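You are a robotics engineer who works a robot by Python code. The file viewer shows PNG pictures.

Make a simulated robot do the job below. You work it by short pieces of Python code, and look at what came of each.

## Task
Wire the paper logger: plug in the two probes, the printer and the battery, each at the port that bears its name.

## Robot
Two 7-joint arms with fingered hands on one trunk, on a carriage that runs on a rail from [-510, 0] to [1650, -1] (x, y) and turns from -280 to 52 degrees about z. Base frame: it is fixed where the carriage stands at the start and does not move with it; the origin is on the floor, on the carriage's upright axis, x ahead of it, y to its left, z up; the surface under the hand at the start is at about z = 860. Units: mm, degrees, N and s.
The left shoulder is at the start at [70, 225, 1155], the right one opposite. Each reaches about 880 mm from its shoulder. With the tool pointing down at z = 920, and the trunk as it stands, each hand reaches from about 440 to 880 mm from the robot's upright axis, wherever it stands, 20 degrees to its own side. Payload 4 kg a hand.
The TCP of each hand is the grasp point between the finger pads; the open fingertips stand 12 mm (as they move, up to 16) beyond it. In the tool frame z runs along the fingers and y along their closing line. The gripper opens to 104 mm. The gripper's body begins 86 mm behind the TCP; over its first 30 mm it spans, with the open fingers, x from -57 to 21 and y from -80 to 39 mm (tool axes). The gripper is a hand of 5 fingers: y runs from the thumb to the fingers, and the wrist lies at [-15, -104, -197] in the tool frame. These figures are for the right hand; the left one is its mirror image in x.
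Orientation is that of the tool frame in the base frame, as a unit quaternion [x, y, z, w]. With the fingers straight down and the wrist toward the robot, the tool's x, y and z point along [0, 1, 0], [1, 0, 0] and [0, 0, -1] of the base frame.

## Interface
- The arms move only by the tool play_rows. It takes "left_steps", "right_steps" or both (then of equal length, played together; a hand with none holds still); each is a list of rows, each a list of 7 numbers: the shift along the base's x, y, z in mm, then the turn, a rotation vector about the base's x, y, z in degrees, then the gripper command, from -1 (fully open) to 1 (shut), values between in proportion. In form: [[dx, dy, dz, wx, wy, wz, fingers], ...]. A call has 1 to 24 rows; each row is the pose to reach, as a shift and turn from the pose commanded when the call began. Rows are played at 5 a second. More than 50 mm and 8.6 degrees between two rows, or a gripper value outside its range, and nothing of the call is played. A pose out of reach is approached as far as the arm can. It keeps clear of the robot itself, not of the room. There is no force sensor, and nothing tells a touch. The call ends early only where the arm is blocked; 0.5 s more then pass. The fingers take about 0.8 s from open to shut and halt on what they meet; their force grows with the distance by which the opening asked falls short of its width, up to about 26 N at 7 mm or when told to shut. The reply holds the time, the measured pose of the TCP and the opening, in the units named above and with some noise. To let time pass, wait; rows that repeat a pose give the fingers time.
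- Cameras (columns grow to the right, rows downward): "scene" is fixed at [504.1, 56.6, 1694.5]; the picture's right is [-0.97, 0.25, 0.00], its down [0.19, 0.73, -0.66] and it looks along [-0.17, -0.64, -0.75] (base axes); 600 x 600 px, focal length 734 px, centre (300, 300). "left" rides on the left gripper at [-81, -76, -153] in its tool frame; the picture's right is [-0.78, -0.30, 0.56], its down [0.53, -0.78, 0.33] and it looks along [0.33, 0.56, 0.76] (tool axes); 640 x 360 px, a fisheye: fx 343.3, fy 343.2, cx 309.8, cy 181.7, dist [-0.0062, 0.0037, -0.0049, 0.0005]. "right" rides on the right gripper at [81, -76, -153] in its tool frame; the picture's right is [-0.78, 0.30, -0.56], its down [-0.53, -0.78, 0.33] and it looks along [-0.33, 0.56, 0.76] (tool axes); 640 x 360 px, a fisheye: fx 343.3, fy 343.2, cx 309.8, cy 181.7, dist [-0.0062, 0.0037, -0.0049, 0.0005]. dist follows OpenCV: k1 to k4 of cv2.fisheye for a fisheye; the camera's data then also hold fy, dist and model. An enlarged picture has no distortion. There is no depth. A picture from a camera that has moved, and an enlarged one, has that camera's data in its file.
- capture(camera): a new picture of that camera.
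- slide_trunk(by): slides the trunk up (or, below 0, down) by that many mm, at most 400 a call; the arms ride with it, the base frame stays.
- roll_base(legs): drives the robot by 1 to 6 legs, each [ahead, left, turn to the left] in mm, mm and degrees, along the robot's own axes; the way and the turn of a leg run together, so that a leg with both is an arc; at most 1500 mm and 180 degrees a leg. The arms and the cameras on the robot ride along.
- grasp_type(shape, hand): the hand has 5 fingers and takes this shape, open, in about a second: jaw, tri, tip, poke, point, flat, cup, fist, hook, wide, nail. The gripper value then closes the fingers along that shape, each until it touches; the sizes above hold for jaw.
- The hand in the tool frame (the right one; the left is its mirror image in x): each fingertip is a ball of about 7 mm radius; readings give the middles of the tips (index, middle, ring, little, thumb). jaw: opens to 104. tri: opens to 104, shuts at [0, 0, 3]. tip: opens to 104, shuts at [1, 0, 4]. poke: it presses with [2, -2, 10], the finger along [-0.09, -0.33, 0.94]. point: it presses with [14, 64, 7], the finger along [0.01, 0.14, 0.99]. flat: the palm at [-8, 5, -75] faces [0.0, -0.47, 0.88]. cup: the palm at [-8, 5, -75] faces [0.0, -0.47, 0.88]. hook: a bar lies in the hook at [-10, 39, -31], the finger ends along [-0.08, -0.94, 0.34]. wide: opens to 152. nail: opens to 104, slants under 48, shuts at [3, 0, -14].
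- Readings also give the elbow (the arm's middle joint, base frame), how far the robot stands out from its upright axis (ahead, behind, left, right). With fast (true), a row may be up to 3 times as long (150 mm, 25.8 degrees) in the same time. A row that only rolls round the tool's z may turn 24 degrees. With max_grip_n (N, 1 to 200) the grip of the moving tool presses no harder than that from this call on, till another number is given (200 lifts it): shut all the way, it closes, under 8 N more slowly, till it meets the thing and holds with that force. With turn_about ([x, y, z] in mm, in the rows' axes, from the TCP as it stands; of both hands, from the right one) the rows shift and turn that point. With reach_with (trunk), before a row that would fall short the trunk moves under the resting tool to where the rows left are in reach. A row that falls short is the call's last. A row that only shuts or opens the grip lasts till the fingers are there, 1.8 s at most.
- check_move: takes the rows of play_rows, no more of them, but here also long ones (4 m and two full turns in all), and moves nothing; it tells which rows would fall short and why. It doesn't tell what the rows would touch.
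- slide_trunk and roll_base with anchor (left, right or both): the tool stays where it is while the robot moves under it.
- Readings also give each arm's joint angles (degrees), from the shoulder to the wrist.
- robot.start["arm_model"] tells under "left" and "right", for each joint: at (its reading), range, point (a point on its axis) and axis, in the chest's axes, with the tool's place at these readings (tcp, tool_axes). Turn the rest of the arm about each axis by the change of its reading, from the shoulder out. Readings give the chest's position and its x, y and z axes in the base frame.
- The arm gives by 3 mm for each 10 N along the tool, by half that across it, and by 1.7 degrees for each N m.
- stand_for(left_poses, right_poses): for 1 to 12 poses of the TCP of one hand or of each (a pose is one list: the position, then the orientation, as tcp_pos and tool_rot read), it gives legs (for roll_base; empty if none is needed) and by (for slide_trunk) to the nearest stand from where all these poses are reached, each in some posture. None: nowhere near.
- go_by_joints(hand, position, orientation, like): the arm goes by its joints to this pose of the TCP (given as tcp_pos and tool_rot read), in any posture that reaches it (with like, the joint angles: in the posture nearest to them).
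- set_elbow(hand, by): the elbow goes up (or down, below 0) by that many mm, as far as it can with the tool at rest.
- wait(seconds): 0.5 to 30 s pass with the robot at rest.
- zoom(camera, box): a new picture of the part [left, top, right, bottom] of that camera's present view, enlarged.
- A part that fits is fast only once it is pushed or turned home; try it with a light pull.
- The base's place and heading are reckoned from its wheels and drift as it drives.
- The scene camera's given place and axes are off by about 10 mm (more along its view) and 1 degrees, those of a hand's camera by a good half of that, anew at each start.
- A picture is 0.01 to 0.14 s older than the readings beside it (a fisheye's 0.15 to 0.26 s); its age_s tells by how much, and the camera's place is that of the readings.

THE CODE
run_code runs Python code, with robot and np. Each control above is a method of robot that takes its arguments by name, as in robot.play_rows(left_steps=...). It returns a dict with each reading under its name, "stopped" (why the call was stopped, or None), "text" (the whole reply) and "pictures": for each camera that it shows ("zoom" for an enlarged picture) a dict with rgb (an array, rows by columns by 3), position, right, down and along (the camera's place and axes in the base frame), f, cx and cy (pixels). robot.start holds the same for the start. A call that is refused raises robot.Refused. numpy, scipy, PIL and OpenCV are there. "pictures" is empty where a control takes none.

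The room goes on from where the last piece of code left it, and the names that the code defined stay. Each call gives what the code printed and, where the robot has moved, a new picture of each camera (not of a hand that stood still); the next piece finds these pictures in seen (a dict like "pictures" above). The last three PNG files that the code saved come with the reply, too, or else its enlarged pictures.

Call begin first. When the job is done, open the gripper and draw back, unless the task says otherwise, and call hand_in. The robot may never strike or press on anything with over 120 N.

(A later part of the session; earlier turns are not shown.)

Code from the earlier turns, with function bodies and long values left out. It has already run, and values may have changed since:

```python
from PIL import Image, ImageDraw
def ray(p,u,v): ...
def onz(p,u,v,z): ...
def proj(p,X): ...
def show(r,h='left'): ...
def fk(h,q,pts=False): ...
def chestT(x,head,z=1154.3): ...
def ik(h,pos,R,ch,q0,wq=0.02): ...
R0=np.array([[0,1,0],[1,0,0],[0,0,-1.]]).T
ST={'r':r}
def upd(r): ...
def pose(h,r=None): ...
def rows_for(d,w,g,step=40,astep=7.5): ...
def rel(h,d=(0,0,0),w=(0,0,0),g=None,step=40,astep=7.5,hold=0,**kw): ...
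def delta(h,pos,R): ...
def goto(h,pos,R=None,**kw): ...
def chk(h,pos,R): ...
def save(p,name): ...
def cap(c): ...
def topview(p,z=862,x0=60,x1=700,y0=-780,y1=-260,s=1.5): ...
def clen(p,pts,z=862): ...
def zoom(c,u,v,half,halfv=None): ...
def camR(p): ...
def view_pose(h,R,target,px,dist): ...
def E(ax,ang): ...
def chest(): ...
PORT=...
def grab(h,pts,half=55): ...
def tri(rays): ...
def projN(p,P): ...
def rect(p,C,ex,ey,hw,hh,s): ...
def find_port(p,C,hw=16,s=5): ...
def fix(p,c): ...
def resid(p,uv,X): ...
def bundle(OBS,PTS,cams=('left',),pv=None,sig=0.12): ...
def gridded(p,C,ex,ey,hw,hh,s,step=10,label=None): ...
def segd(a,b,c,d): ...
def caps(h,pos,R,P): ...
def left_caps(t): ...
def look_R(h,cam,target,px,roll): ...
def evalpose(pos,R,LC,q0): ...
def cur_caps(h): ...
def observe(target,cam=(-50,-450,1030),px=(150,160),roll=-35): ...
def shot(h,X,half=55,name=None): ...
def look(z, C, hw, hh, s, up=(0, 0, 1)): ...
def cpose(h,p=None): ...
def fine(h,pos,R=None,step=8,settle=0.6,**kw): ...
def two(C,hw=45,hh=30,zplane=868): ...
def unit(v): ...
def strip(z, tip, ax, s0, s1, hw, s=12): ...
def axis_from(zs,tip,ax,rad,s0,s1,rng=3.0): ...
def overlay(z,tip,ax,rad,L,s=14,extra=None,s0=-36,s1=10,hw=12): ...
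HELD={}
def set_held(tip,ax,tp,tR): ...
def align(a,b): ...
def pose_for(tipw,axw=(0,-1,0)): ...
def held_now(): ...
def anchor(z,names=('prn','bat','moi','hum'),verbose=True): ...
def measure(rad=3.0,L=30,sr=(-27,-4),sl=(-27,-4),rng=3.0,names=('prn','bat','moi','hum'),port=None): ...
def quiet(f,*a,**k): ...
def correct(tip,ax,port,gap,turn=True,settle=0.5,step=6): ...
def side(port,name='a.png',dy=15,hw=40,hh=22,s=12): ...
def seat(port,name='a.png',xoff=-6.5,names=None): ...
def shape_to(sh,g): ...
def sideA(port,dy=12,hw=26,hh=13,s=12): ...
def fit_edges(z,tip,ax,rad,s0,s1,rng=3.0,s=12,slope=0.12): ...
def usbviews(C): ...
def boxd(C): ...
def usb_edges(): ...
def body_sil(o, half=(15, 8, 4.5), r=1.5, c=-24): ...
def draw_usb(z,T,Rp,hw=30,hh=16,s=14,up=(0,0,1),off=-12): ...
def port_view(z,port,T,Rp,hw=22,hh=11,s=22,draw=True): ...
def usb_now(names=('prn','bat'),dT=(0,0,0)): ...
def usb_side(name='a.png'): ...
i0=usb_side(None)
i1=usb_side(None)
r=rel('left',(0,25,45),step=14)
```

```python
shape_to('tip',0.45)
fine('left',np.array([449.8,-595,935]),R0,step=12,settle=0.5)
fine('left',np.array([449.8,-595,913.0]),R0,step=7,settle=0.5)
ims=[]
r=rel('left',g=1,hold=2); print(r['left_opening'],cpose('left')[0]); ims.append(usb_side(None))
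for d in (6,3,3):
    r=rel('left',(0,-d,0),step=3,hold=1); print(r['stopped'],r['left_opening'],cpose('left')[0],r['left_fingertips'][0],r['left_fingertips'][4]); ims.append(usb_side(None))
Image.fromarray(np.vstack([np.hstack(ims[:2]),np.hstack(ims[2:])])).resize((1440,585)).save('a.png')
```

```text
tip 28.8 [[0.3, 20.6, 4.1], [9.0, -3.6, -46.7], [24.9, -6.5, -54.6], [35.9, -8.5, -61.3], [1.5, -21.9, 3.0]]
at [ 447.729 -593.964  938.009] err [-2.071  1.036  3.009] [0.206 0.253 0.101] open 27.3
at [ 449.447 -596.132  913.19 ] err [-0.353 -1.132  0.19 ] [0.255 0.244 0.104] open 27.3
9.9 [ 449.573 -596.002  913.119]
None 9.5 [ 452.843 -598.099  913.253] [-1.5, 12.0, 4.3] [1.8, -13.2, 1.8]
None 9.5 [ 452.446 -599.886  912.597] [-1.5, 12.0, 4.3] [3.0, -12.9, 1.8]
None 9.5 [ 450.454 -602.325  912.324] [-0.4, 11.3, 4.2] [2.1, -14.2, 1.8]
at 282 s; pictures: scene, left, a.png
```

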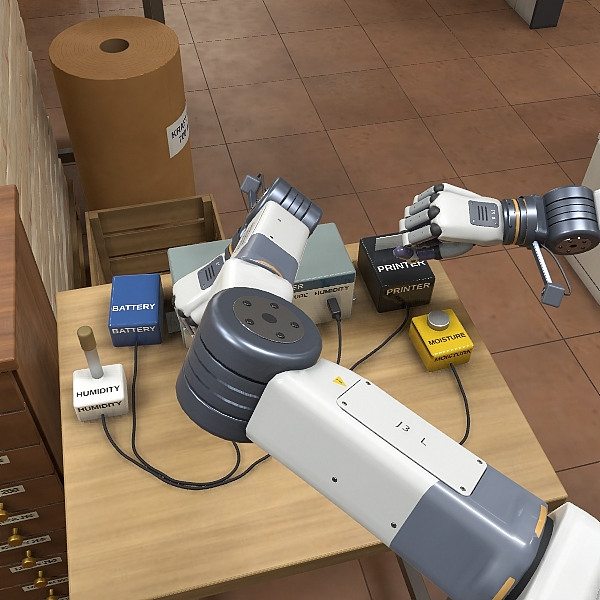

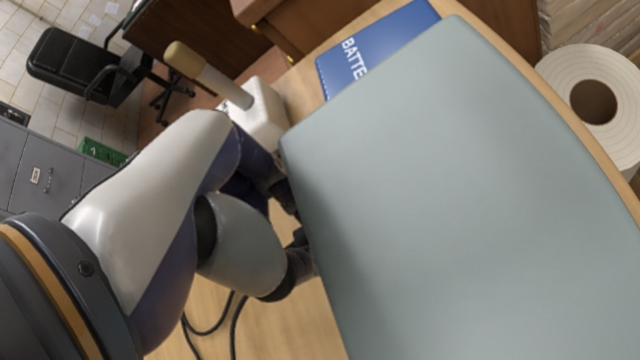

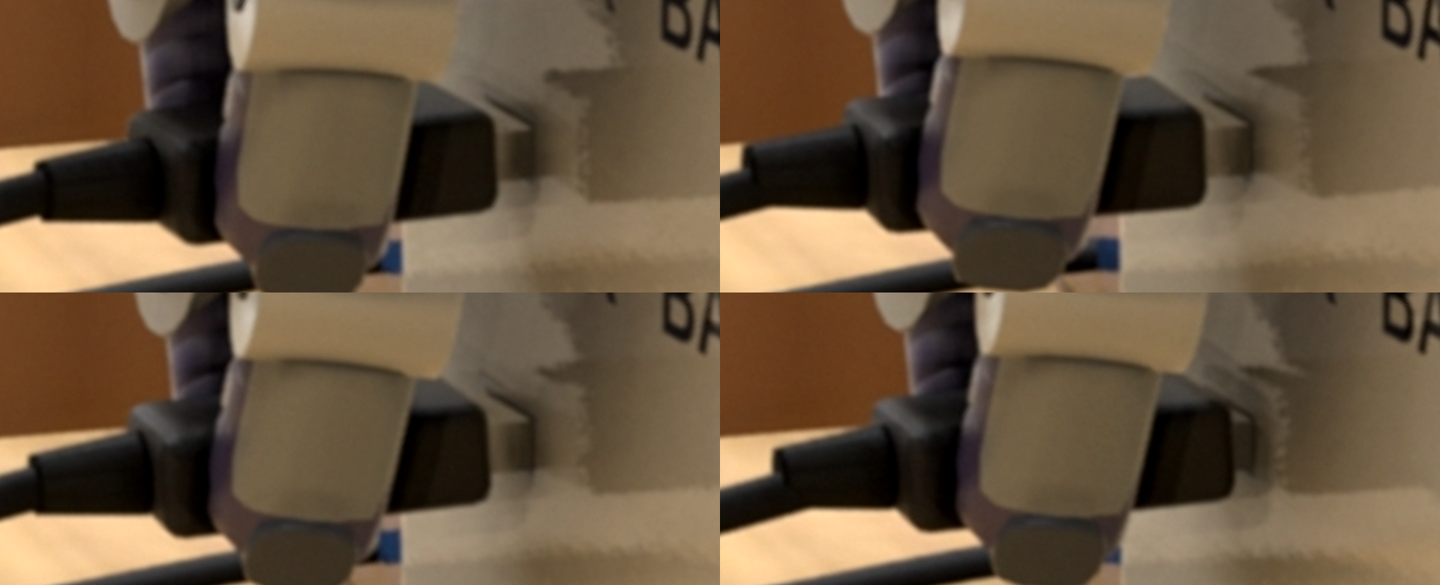

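```python
ims=[]
for dx,d in ((-1,2.5),(0,2)):
    r=rel('left',(dx,-d,0.3),step=3,hold=1); print(r['stopped'],r['left_opening'],cpose('left')[0],r['left_fingertips'][0],r['left_fingertips'][4]); ims.append(usb_side(None))
Image.fromarray(np.vstack(ims)).save('a.png')
```

```text
None 9.6 [ 451.347 -602.726  914.035] [-1.0, 12.1, 4.6] [1.5, -12.8, 1.6]
None 9.6 [ 450.446 -602.621  914.053] [-1.0, 12.1, 4.6] [1.5, -12.8, 1.6]
at 283 s; pictures: scene, a.png
```

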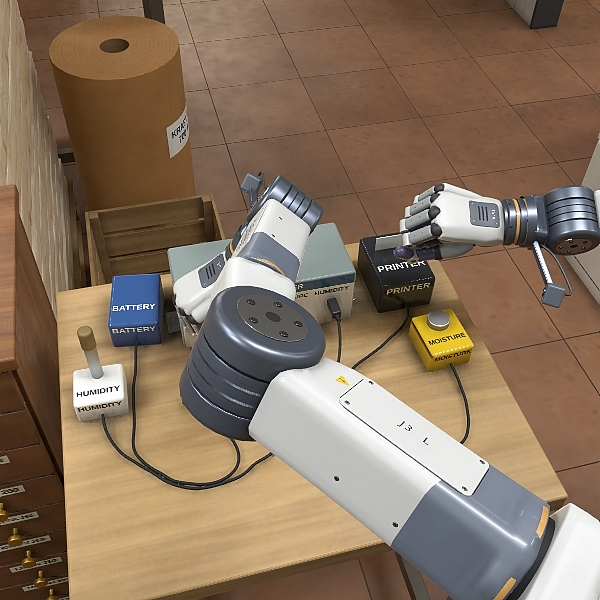

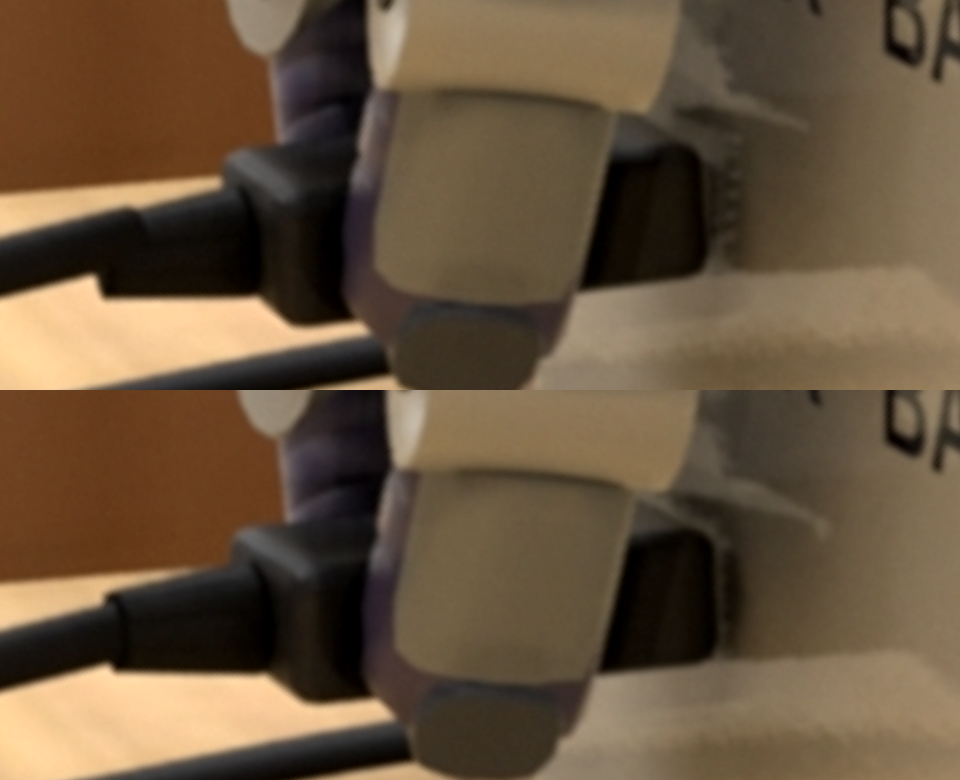

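```python
r=rel('left',(0,-1.5,0),step=3,hold=1); print(r['stopped'],cpose('left')[0]); i0=usb_side(None)
r=rel('left',(0,10,0),step=3,hold=1); print(r['stopped'],cpose('left')[0],r['left_fingertips'][0],r['left_fingertips'][4]); i1=usb_side(None)
r=rel('left',g=0.45,hold=1); print(cpose('left')[0]); r=rel('left',(0,5,14),step=6); r=rel('left',(0,30,55),step=14); upd(robot.wait(seconds=0.5))
Image.fromarray(np.vstack([i0,i1,usb_side(None)])).save('b.png')
seat('prn',xoff=-8,names=['bat']);
```

```text
None [ 449.085 -607.913  912.546]
None [ 450.467 -605.321  913.523] [-1.0, 12.1, 4.6] [0.6, -12.8, 1.5]
[ 449.939 -604.776  913.333]
anchor [('bat', [0.5, -0.76])] after 0.01
at 289 s; pictures: scene, left, b.png, a.png
```

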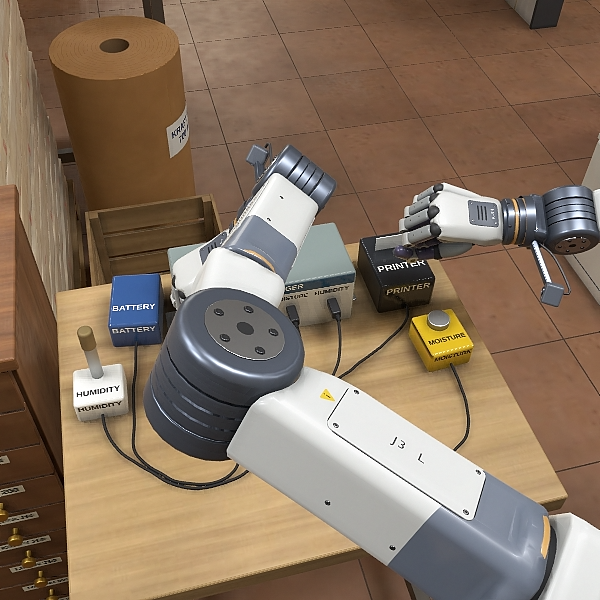

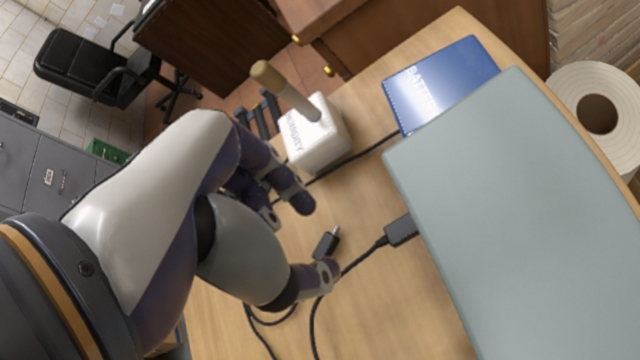

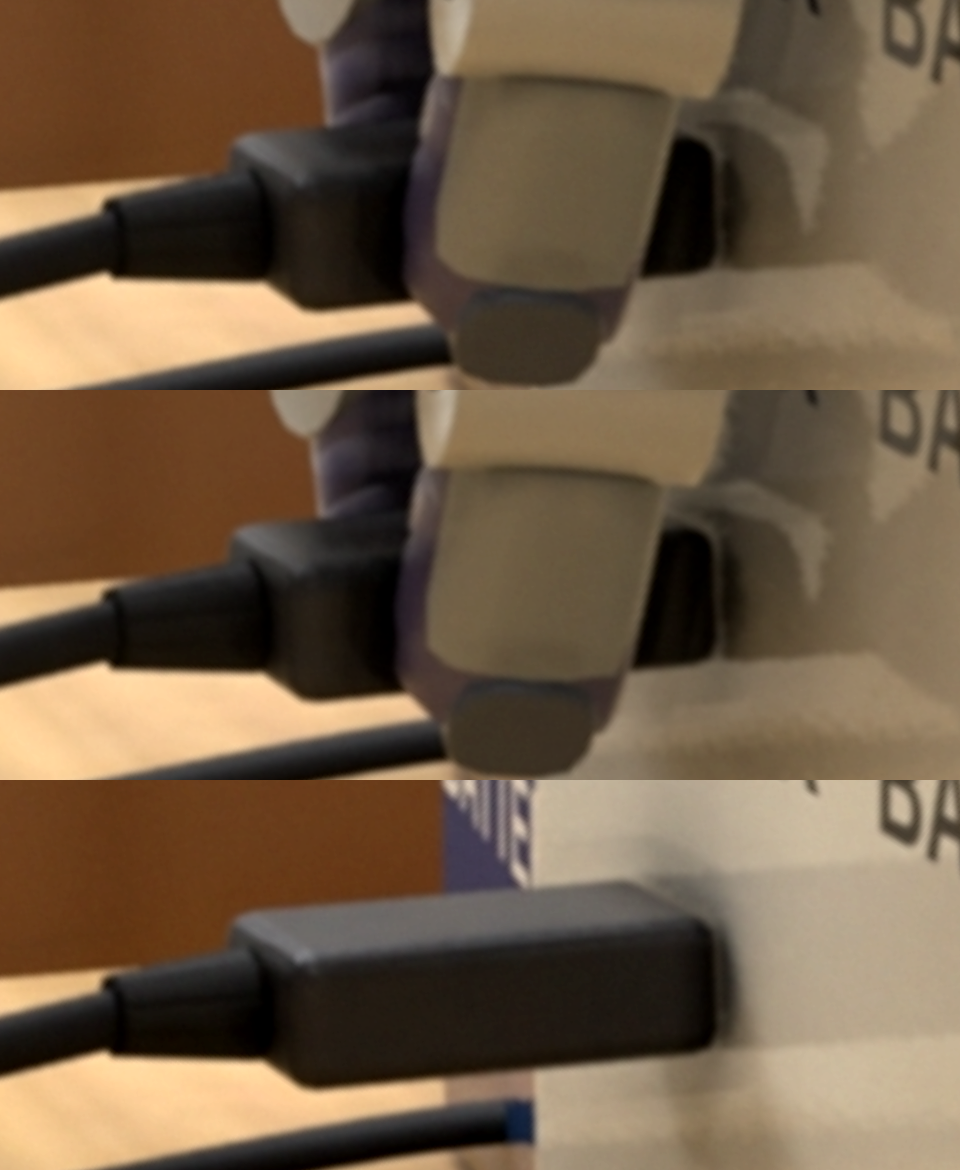

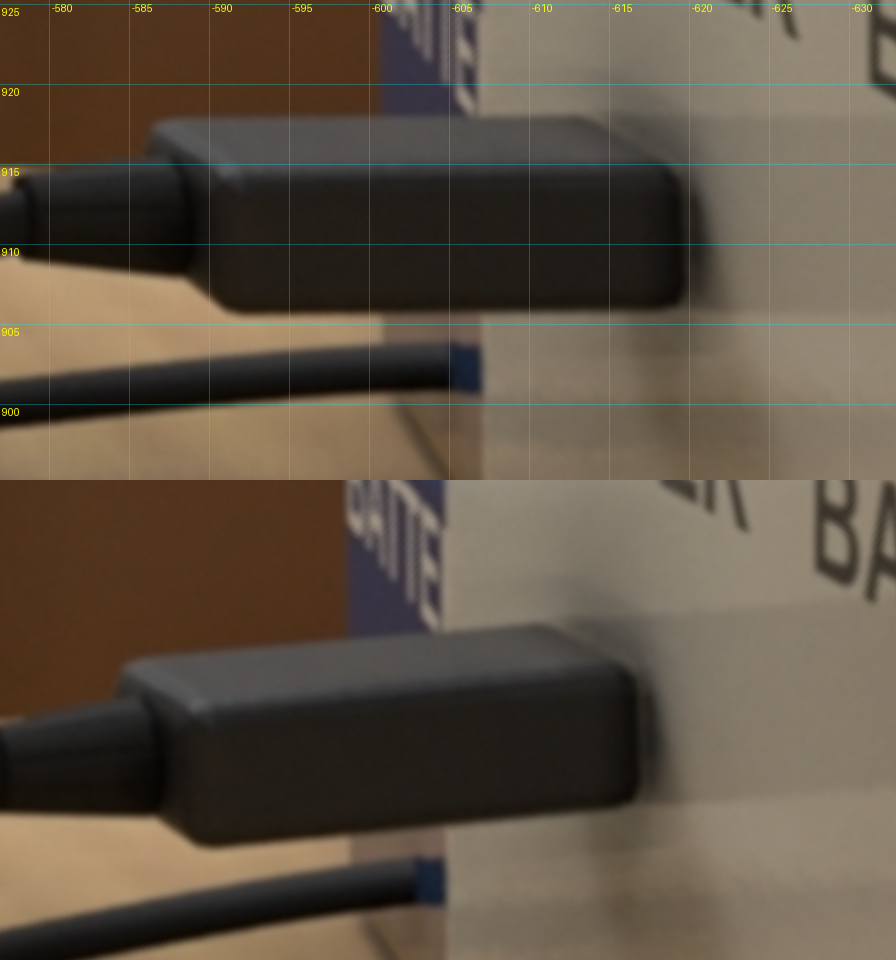

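```python
observe(PORT['bat']+[0,10,0],cam=(-10,-475,1025),px=(170,160),roll=-50)
fine('left',np.array([470,-490,1020]),R0,step=20,settle=0)
shape_to('tri',0.5)
r=goto('left',(500,-470,1040),E('z',-20)@R0); upd(robot.wait(seconds=0.7))
L=fix(cap('left'),'left')
Image.fromarray(gridded(L,(470,-520,866),(-1,0,0),(0,1,0),170,130,3.5,step=20)).save('a.png')
zb=shot('left',(497,-520,866),55)
Image.fromarray(gridded(zb,(497,-518,868),(-1,0,0),(0,1,0),40,40,10)).save('b.png')
```

```text
obs [ 124. -607. 1007.] err 0 mg 51 left 168 table 126 trunk 320
at [ 467.619 -489.57  1020.997] err [-2.381  0.43   0.997] [-0.301 -0.28  -0.096] open 31.8
tri 25.9 [[-9.3, 19.6, 4.1], [9.6, 20.6, 4.3], [25.2, -6.8, -56.1], [36.0, -7.6, -63.0], [-0.1, -21.0, 3.5]]
at 297 s; pictures: scene, right, left, a.png, b.png
```

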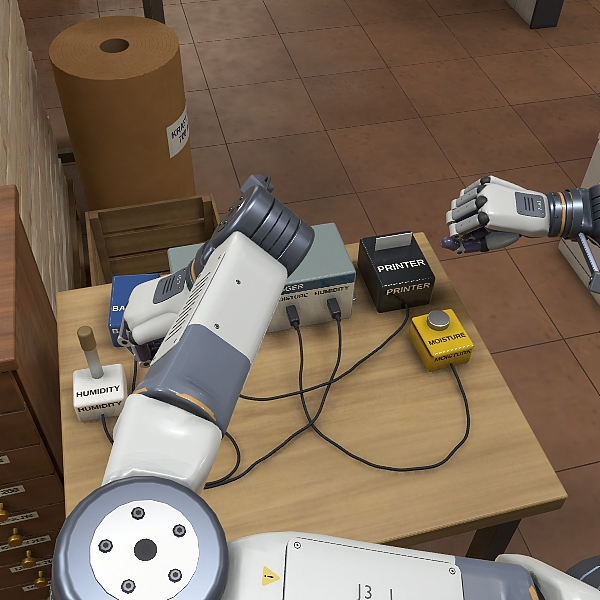

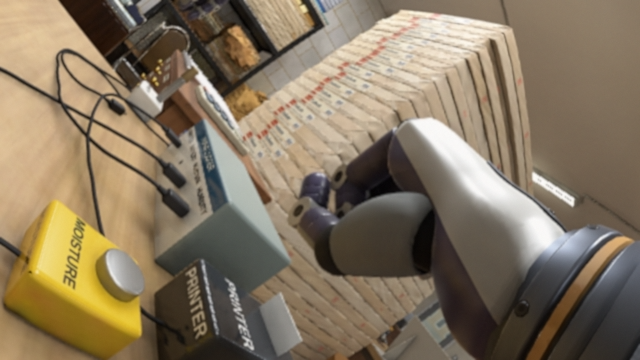

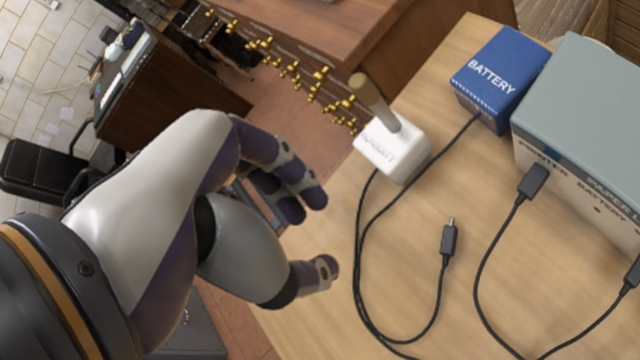

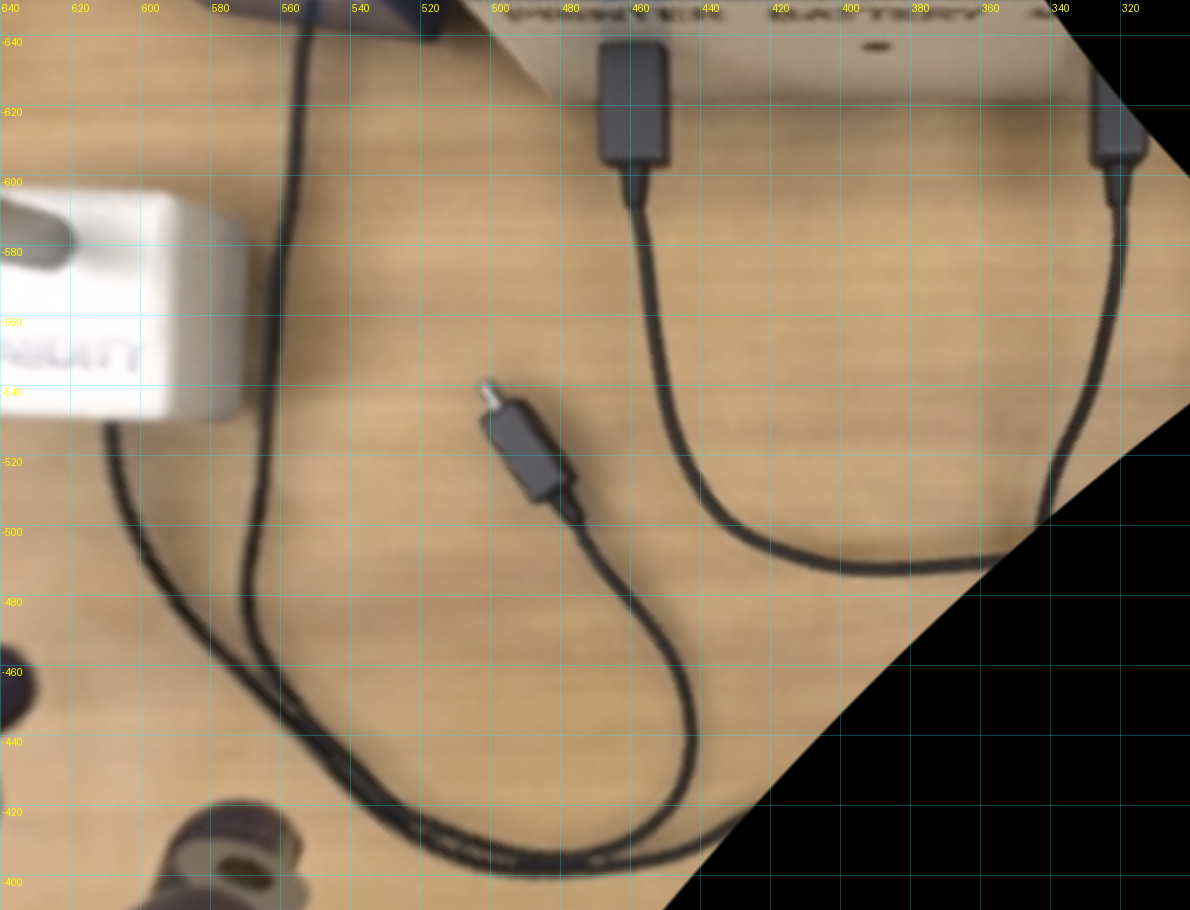

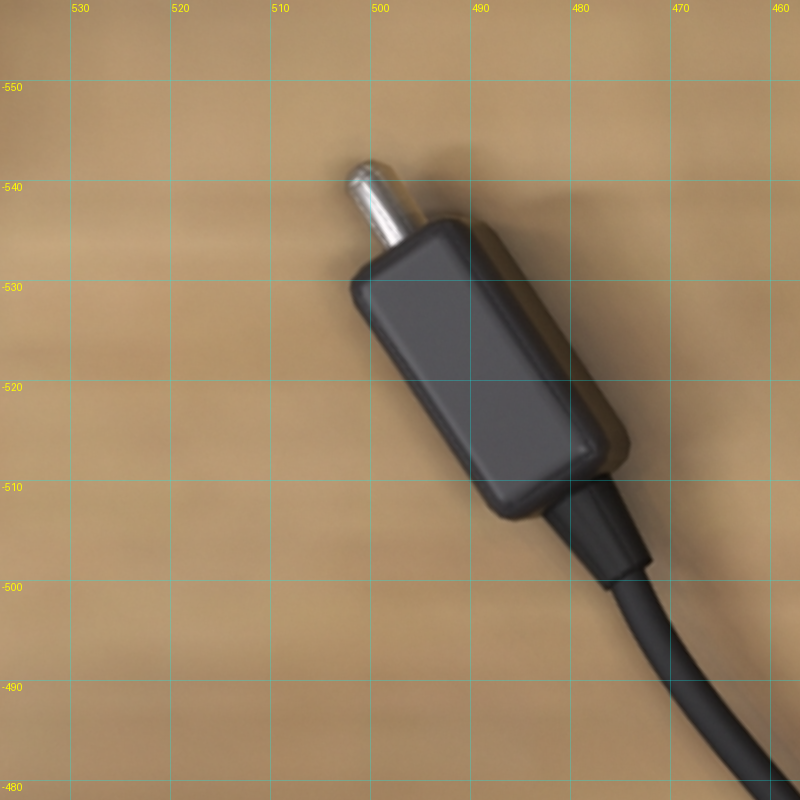

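```python
Rb=E('z',31)@R0
gb=np.array([487.8,-521.2,873.8])+Rb@np.array([2.0,0,0])
print(chk('left',gb+[0,0,100],Rb)); print(chk('left',gb,Rb))
r=goto('left',gb+[0,0,110],Rb,g=0.55); show(r)
fine('left',gb+[0,0,35],Rb,step=15,settle=0.6)
C=np.array([488,-521,868.])
zl=shot('left',C,70); zr=shot('right',C+[0,0,20],60)
Image.fromarray(gridded(zl,C,(-1,0,0),(0,1,0),40,40,9)).save('b.png')
Image.fromarray(look(zr,C+[0,0,30],70,50,6)).save('a.png')
```

```text
every row is in reach
left fingertips at the last pose, as now bent (base frame): [[508.0, -516.0, 969.0], [499.0, -500.0, 969.0], [467.0, -501.0, 1028.0], [461.0, -492.0, 1035.0], [468.0, -528.0, 970.0]]
every row is in reach
left fingertips at the last pose, as now bent (base frame): [[508.0, -516.0, 869.0], [499.0, -500.0, 869.0], [467.0, -501.0, 928.0], [461.0, -492.0, 935.0], [468.0, -528.0, 870.0]]
t 298.4 stop None left [484.9, -519.5, 983.5] [0.491, 0.871, 0.0, -0.002] open 23.0 q [112.7, 44.6, -124.0, 78.2, -93.0, 106.1, -39.1] elbow [479.9, -260.6, 1248.7]
at [ 485.461 -518.258  908.247] err [-1.308  1.228 -0.553] [ 0.172  0.069 -0.121] open 23.0
at 301 s; pictures: scene, left, b.png, a.png
```

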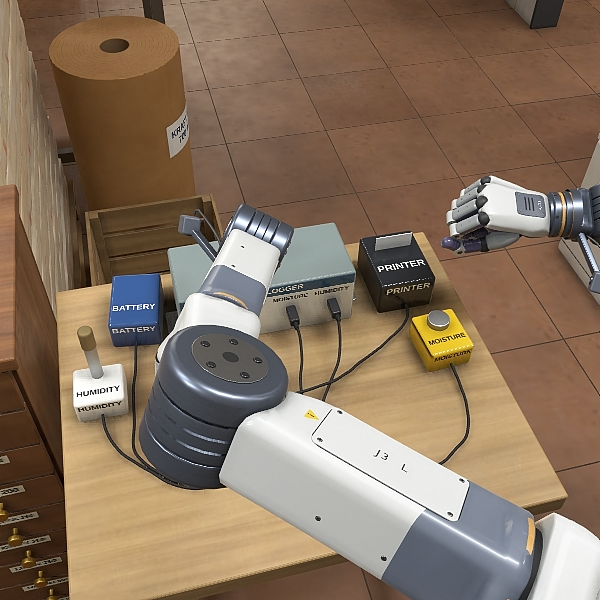

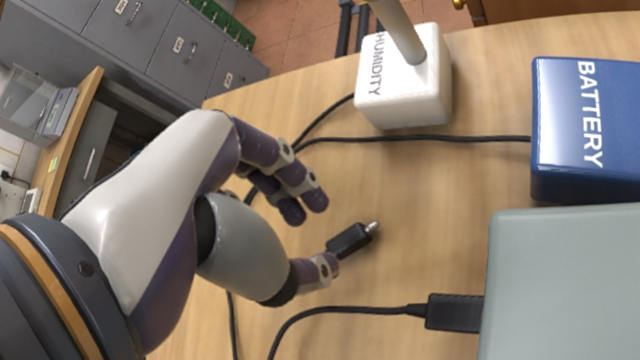

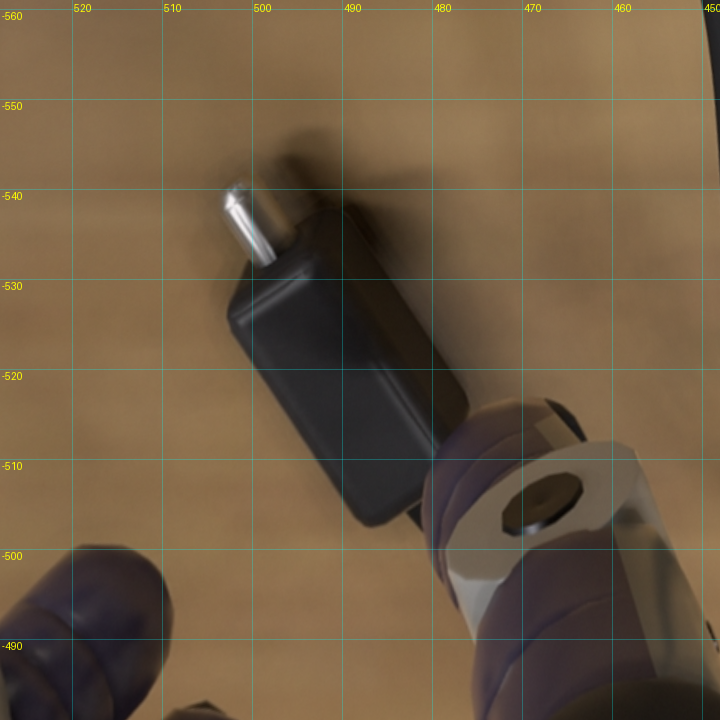

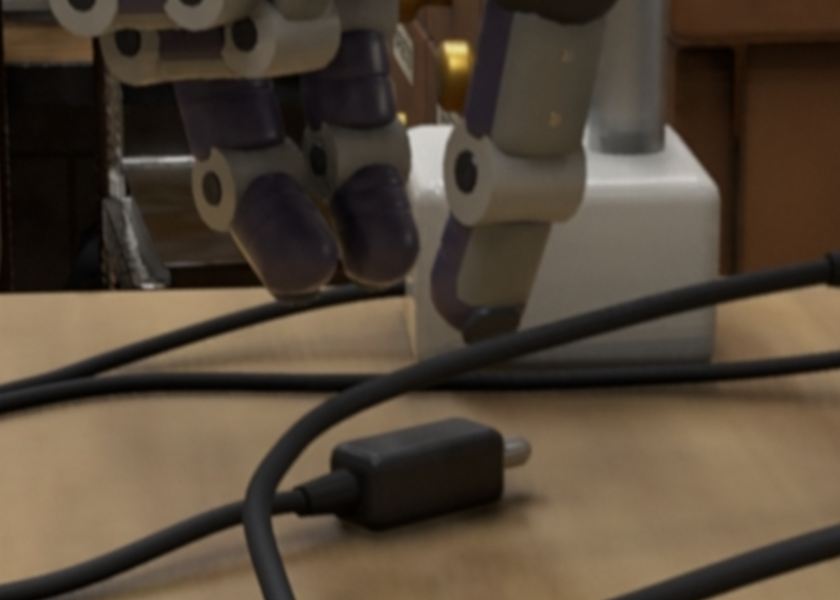

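```python
gb=gb+np.array([0.5,0.3,0])
fine('left',gb+[0,0,15],Rb,step=7,settle=0.5)
fine('left',gb,Rb,step=4,settle=0.5)
zl=shot('left',C,70); zr=shot('right',C+[0,0,20],60)
Image.fromarray(gridded(zl,C,(-1,0,0),(0,1,0),40,40,9)).save('b.png')
Image.fromarray(look(zr,C+[0,0,20],60,40,7)).save('a.png')
```

```text
at [ 488.162 -519.781  888.51 ] err [ 0.892 -0.595 -0.29 ] [-0.477 -0.153 -0.128] open 23.0
at [ 487.033 -519.126  872.428] err [-0.237  0.06  -1.372] [0.055 0.064 0.478] open 23.0
at 304 s; pictures: scene, left, b.png, a.png
```

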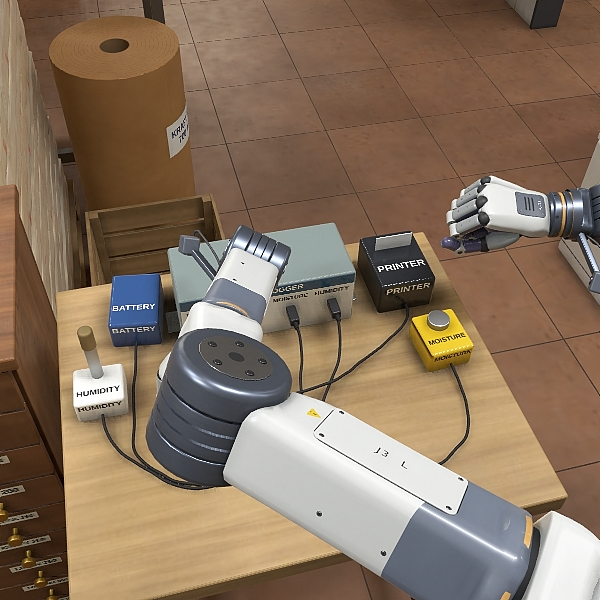

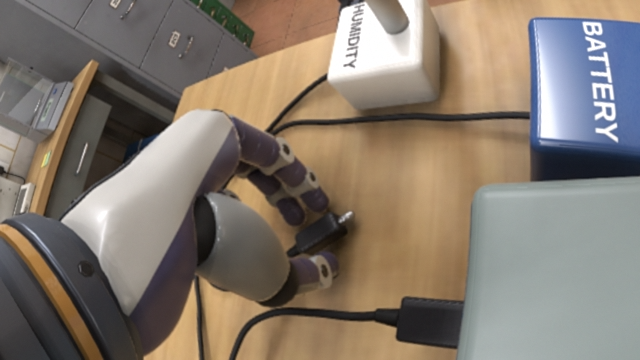

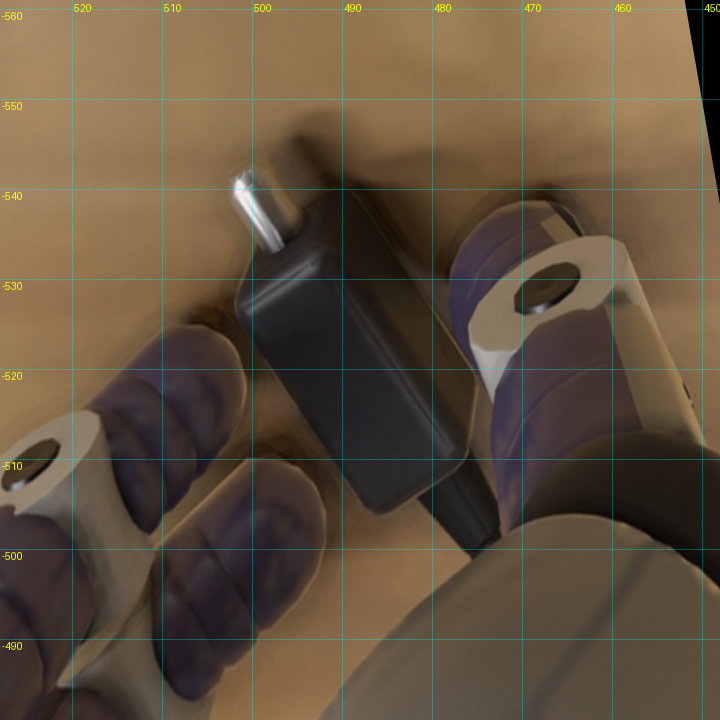

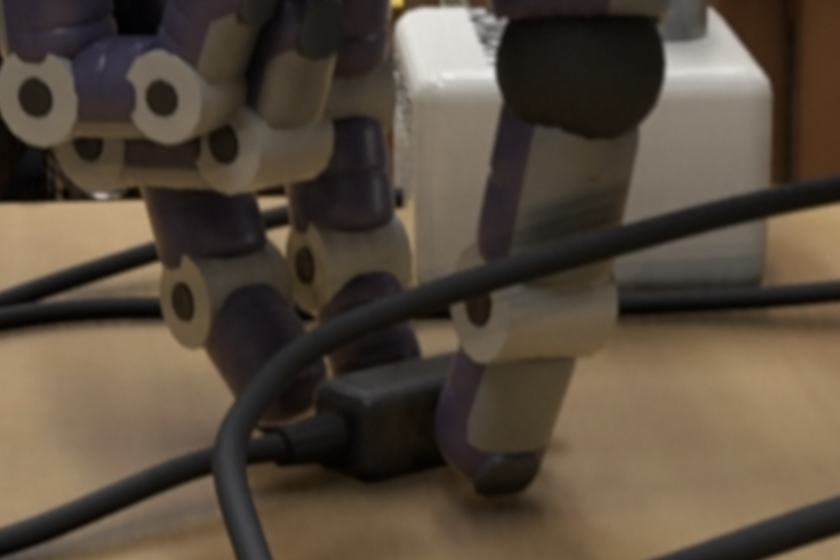

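```python
r=rel('left',(0.3,-0.5,0.4),g=0.82,hold=3); print(r['left_opening'],r['left_fingertips'])
r=rel('left',(0,0,18),step=6); r=rel('left',(0,0,55),step=12); print(r['left_opening'])
r=rel('left',(-97,-25,0),(0,0,-31),step=12,astep=4); print(r['left_opening'])
HELD['tip']=np.array([-26,0,5]); HELD['ax']=np.array([-1.,0,0])
p,R=pose_for(PORT['bat']+[0,34,0]); fine('left',p,R,step=8,settle=0.7)
def body_over(z,T,Rp,up,hw=28,hh=14,s=15,off=-16,gain=1.35,mirror=False,port=None):
    C=T+Rp[:,0]*off; d=unit(C-z['position']); ex=unit(np.cross(d,up)); ey=np.cross(d,ex); o=z['position']
    im,_=rect(z,C,ex,ey,hw,hh,s); im=im.astype(float); lo,hi=np.percentile(im,1),np.percentile(im,99)
    I=Image.fromarray(np.clip((im-lo)/(hi-lo)*255,0,255).astype(np.uint8)); D=ImageDraw.Draw(I,'RGBA')
    def pw(W):
        W=o+(W-o)*((C-o)@d)/((W-o)@d); return (((W-C)@ex+hw)*s,((W-C)@ey+hh)*s)
    px=lambda X:pw(T+Rp@X); ol=Rp.T@(o-T)
    for a,b in body_sil(ol,half=(15,6.5,6.5),r=2,c=-24): D.line([px(a),px(b)],fill=(0,255,0,160))
    n=unit(np.cross(ol,(1,0,0)))
    for sg in(-1,1): D.line([px(np.array([-8.,0,0])+sg*2.6*n),px(np.array([-1.7,0,0])+sg*2.6*n)],fill=(255,0,0,200))
    th=np.linspace(0,2*np.pi,25); circ=np.stack([0*th,np.cos(th),np.sin(th)],1)
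    D.line([px(c*1.2) for c in circ],fill=(255,0,0,200))
    if port:
        D.line([pw(PORT[port]+3.3*np.array([c[1],0,c[2]])) for c in circ],fill=(255,255,0,200))
        M=lambda W:np.array([W[0],2*PORT[port][1]-W[1],W[2]])
        D.line([pw(M(T+Rp@(c*1.2))) for c in circ],fill=(0,255,255,200))
    return np.asarray(I)
def bat_now(off=-16,**k):
    tip,ax,tp,tR=held_now(); Rp=tR@align(np.array([-1.,0,0]),HELD['ax'])@np.array([[-1,0,0],[0,1,0],[0,0,-1.]]).T
    zr=anchor(shot('right',(PORT['bat']+tip)/2+[0,8,0],54),('bat',)); zl=shot('left',tip-ax*18,55)
    print('tip',tip,'rel',tip-PORT['bat'],'ax',ax,'open',ST['r']['left_opening'])
    Image.fromarray(np.vstack([body_over(zr,tip,Rp,(0,0,1),off=off,port='bat',**k),body_over(zl,tip,Rp,(1,0,0))])).save('a.png')
    return zr,zl,tip,Rp
zr,zl,tip,Rp=bat_now()
```

```text
12.4 [[-9.3, 11.2, 3.7], [9.4, 11.4, 2.9], [24.9, -6.2, -64.2], [36.7, -6.4, -69.9], [-0.6, -13.3, 2.0]]
10.8
10.9
at [ 389.217 -558.267  916.153] err [-0.983  1.633  0.853] [-0.185 -0.05  -0.101] open 10.6
anchor [('bat', [0.9, -0.0])] after 0.01
tip [ 389.175 -584.283  911.237] rel [-1.025 35.617  0.937] ax [-0.002 -1.     0.003] open 10.6
at 313 s; pictures: scene, left, a.png
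```

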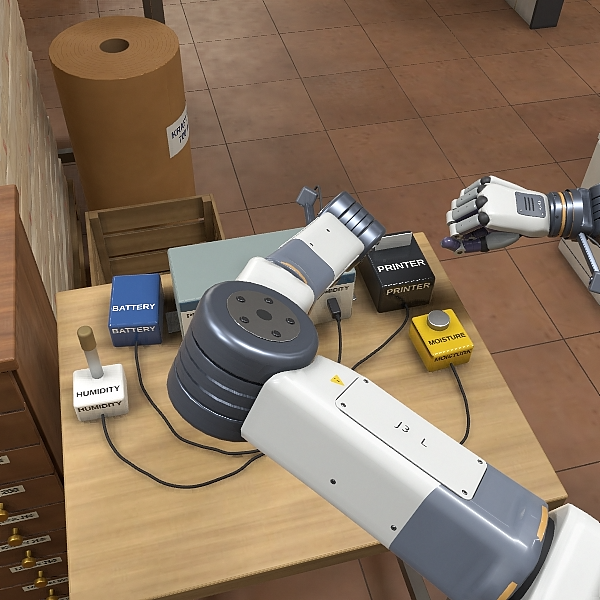

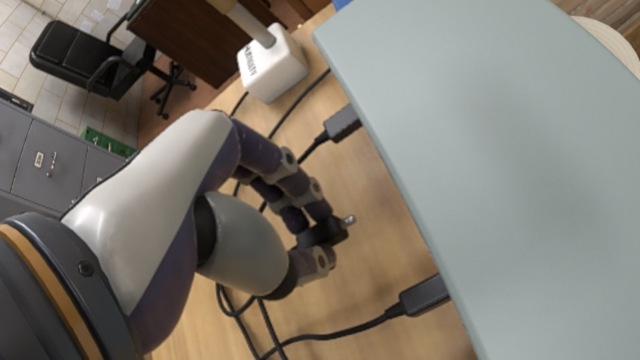

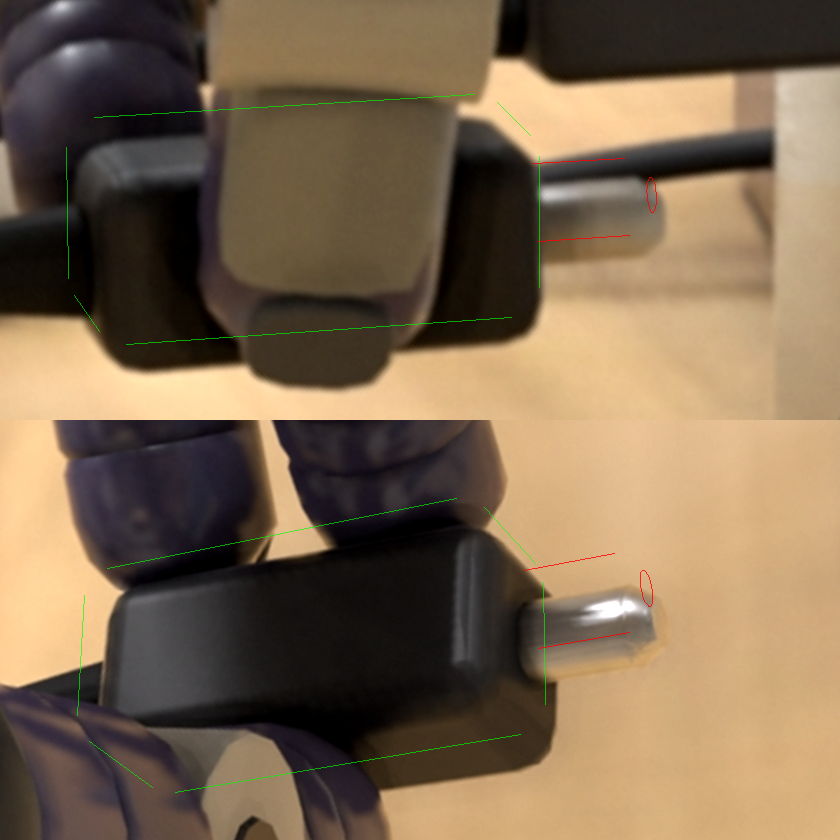

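```python
HELD['tip']=HELD['tip']+np.array([-0.7,-1.9,1.07])
tip,ax,tp,tR=held_now(); d=PORT['bat']+[0,5,0]-tip; print(d)
r=rel('left',d,(0,0,0.6),step=8); upd(robot.wait(seconds=0.6))
zr,zl,tip,Rp=bat_now(off=-2)
```

```text
[  2.925 -29.917   0.132]
no anchor
tip [ 392.007 -614.418  911.912] rel [1.807 5.482 1.612] ax [ 0.008 -1.     0.003] open 9.8
at 315 s; pictures: scene, left, a.png
```

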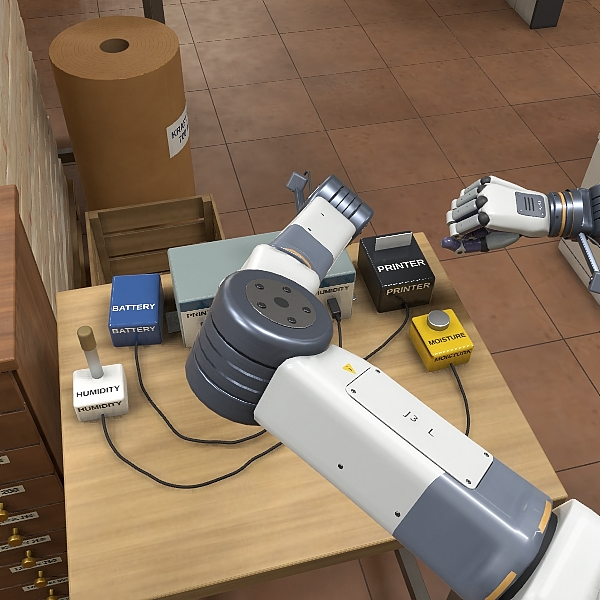

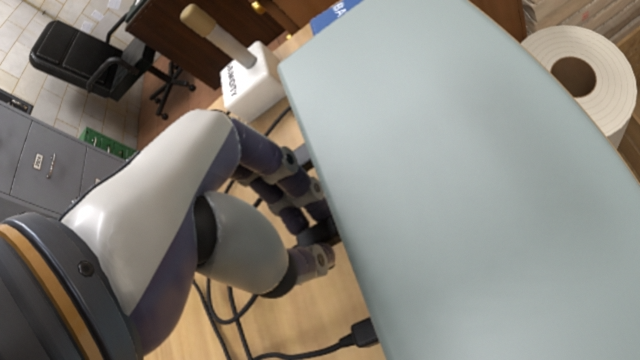

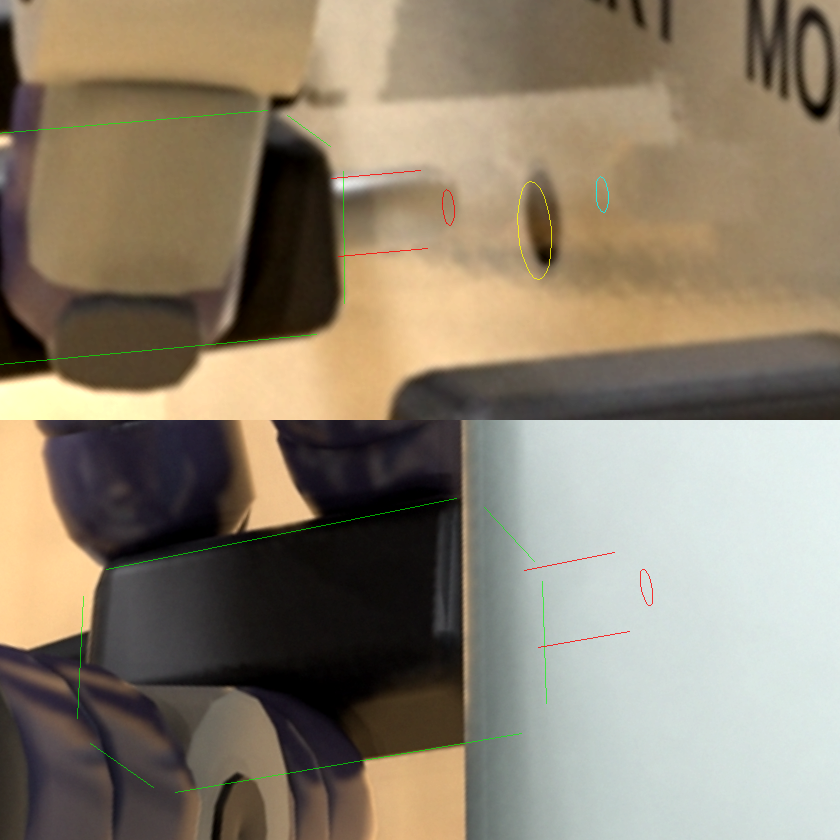

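```python
def bat_side(name='a.png',dy=6,hw=20,hh=10,s=24):
    C=PORT['bat']+np.array([0,dy,0]); ims=[look(shot('right',C,54),C,hw,hh,s).astype(float) for i in range(3)]
    im=np.mean(ims,0); lo,hi=np.percentile(im,2),np.percentile(im,99)
    im=np.clip((im-lo)/(hi-lo)*255,0,255).astype(np.uint8)
    if name: Image.fromarray(im).save(name)
    return im
r=rel('left',(-1.9,-2.5,-0.7),hold=3); print(held_now()[0]-PORT['bat'],r['left_opening']); bat_side();
```

```text
[1.998 3.199 0.403] 10.4
at 317 s; pictures: scene, a.png
```

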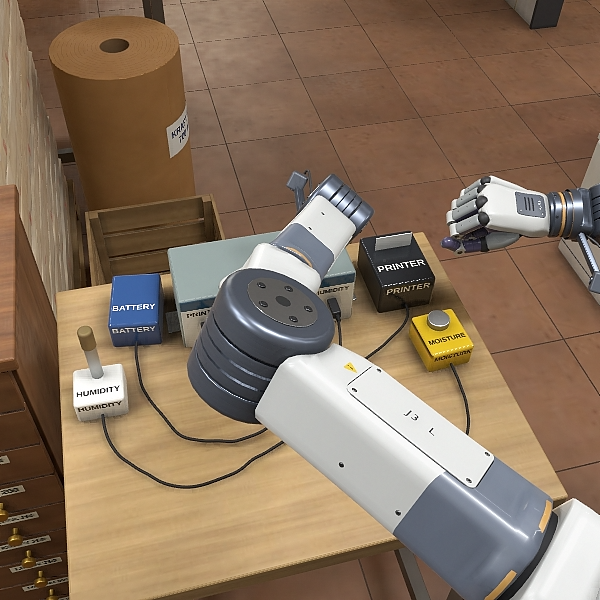

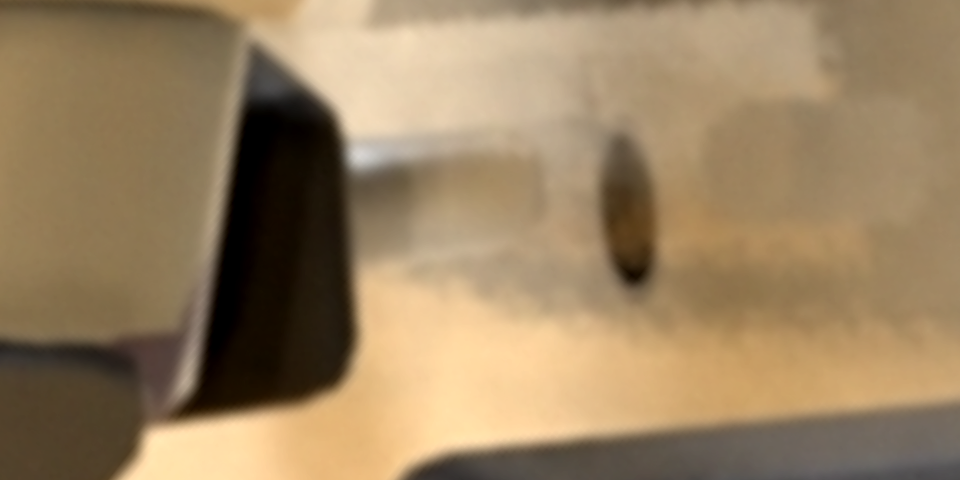

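```python
r=rel('left',(-0.9,-1.0,-1.0),hold=2); print(held_now()[0]-PORT['bat'],r['left_opening']); bat_side();
```

```text
[ 0.466  1.653 -0.093] 10.4
at 318 s; pictures: scene, a.png
```

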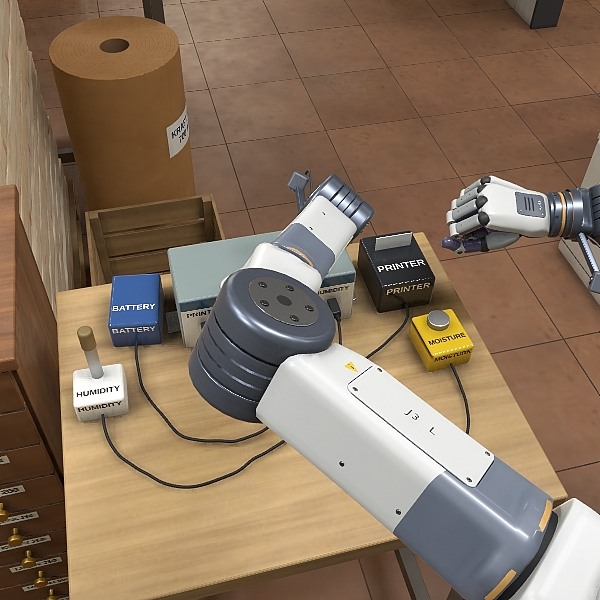

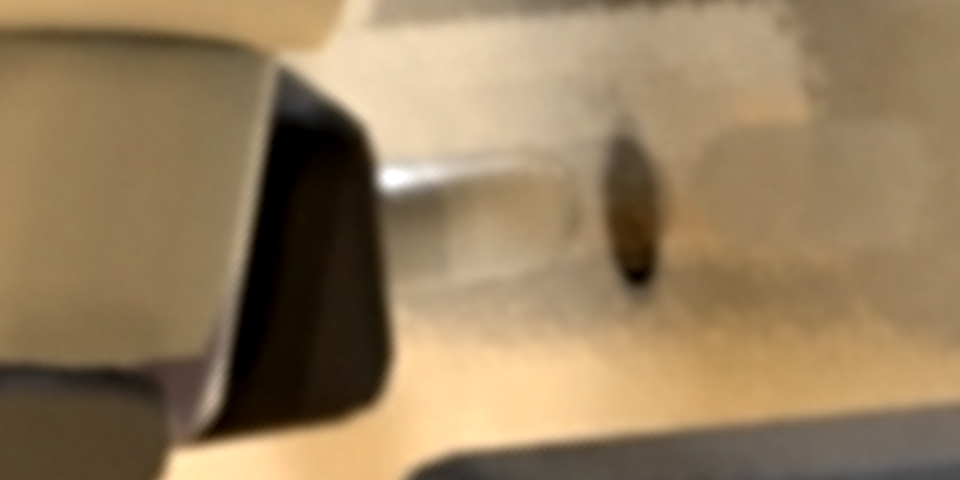

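```python
r=rel('left',(0.1,-8,-0.2),step=2,hold=1); print(r['stopped'],cpose('left')[0],r['left_opening']); bat_side(dy=14,hw=32,hh=13,s=15);
```

```text
None [ 389.611 -599.236  914.64 ] 8.2
at 320 s; pictures: scene, left, a.png
```

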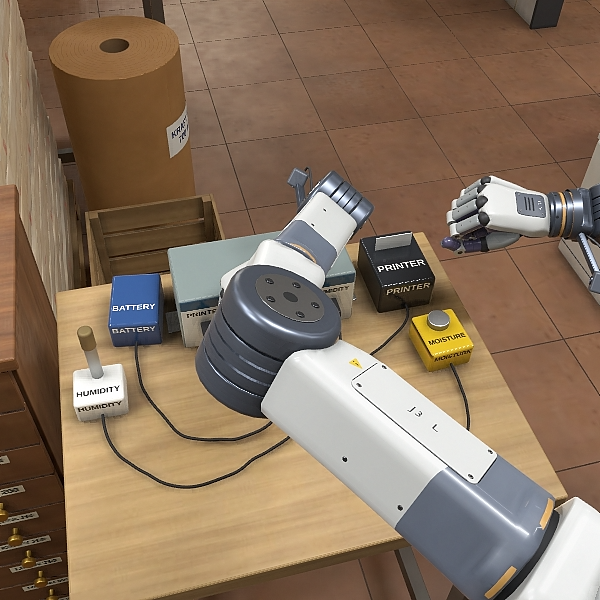

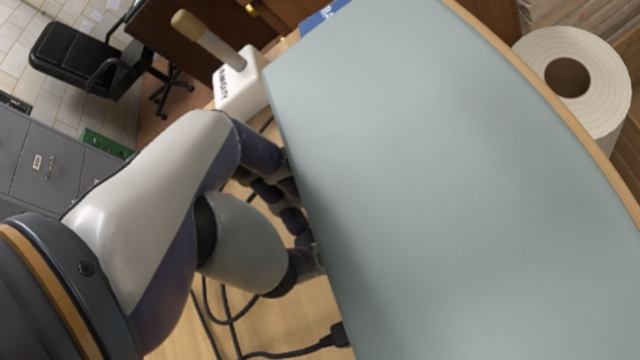

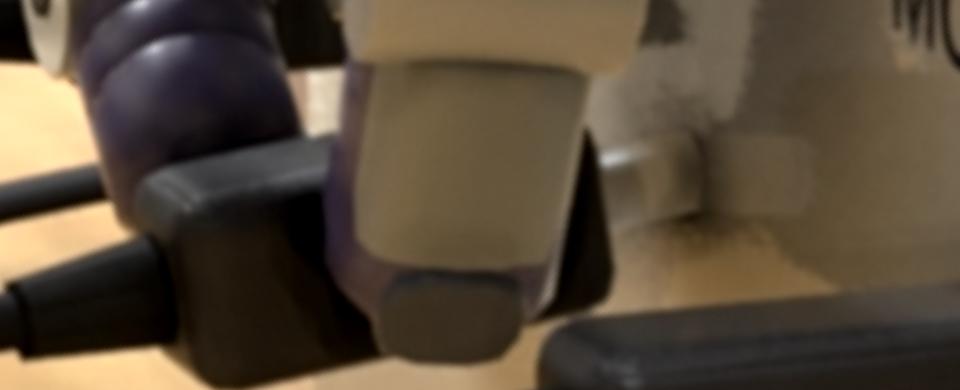

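```python
i0=bat_side(None,dy=16,hw=32,hh=13,s=15)
r=rel('left',(0,4,0.8),step=2,hold=2); print(r['stopped'],cpose('left')[0],r['left_opening'],r['left_fingertips'])
i1=bat_side(None,dy=16,hw=32,hh=13,s=15)
Image.fromarray(np.vstack([i0,i1])).save('b.png')
zr,zl,tip,Rp=bat_now(off=-12)
```

```text
None [ 390.677 -594.783  914.899] 9.7 [[-8.8, 10.7, 4.0], [8.5, 12.1, 3.6], [24.8, -8.1, -57.5], [35.7, -7.3, -64.3], [0.2, -14.1, 3.5]]
anchor [('bat', [0.45, 0.5])] after 0.01
tip [ 388.935 -621.507  908.888] rel [-1.265 -1.607 -1.412] ax [ 0.005 -1.     0.002] open 9.7
at 321 s; pictures: scene, left, b.png, a.png
```

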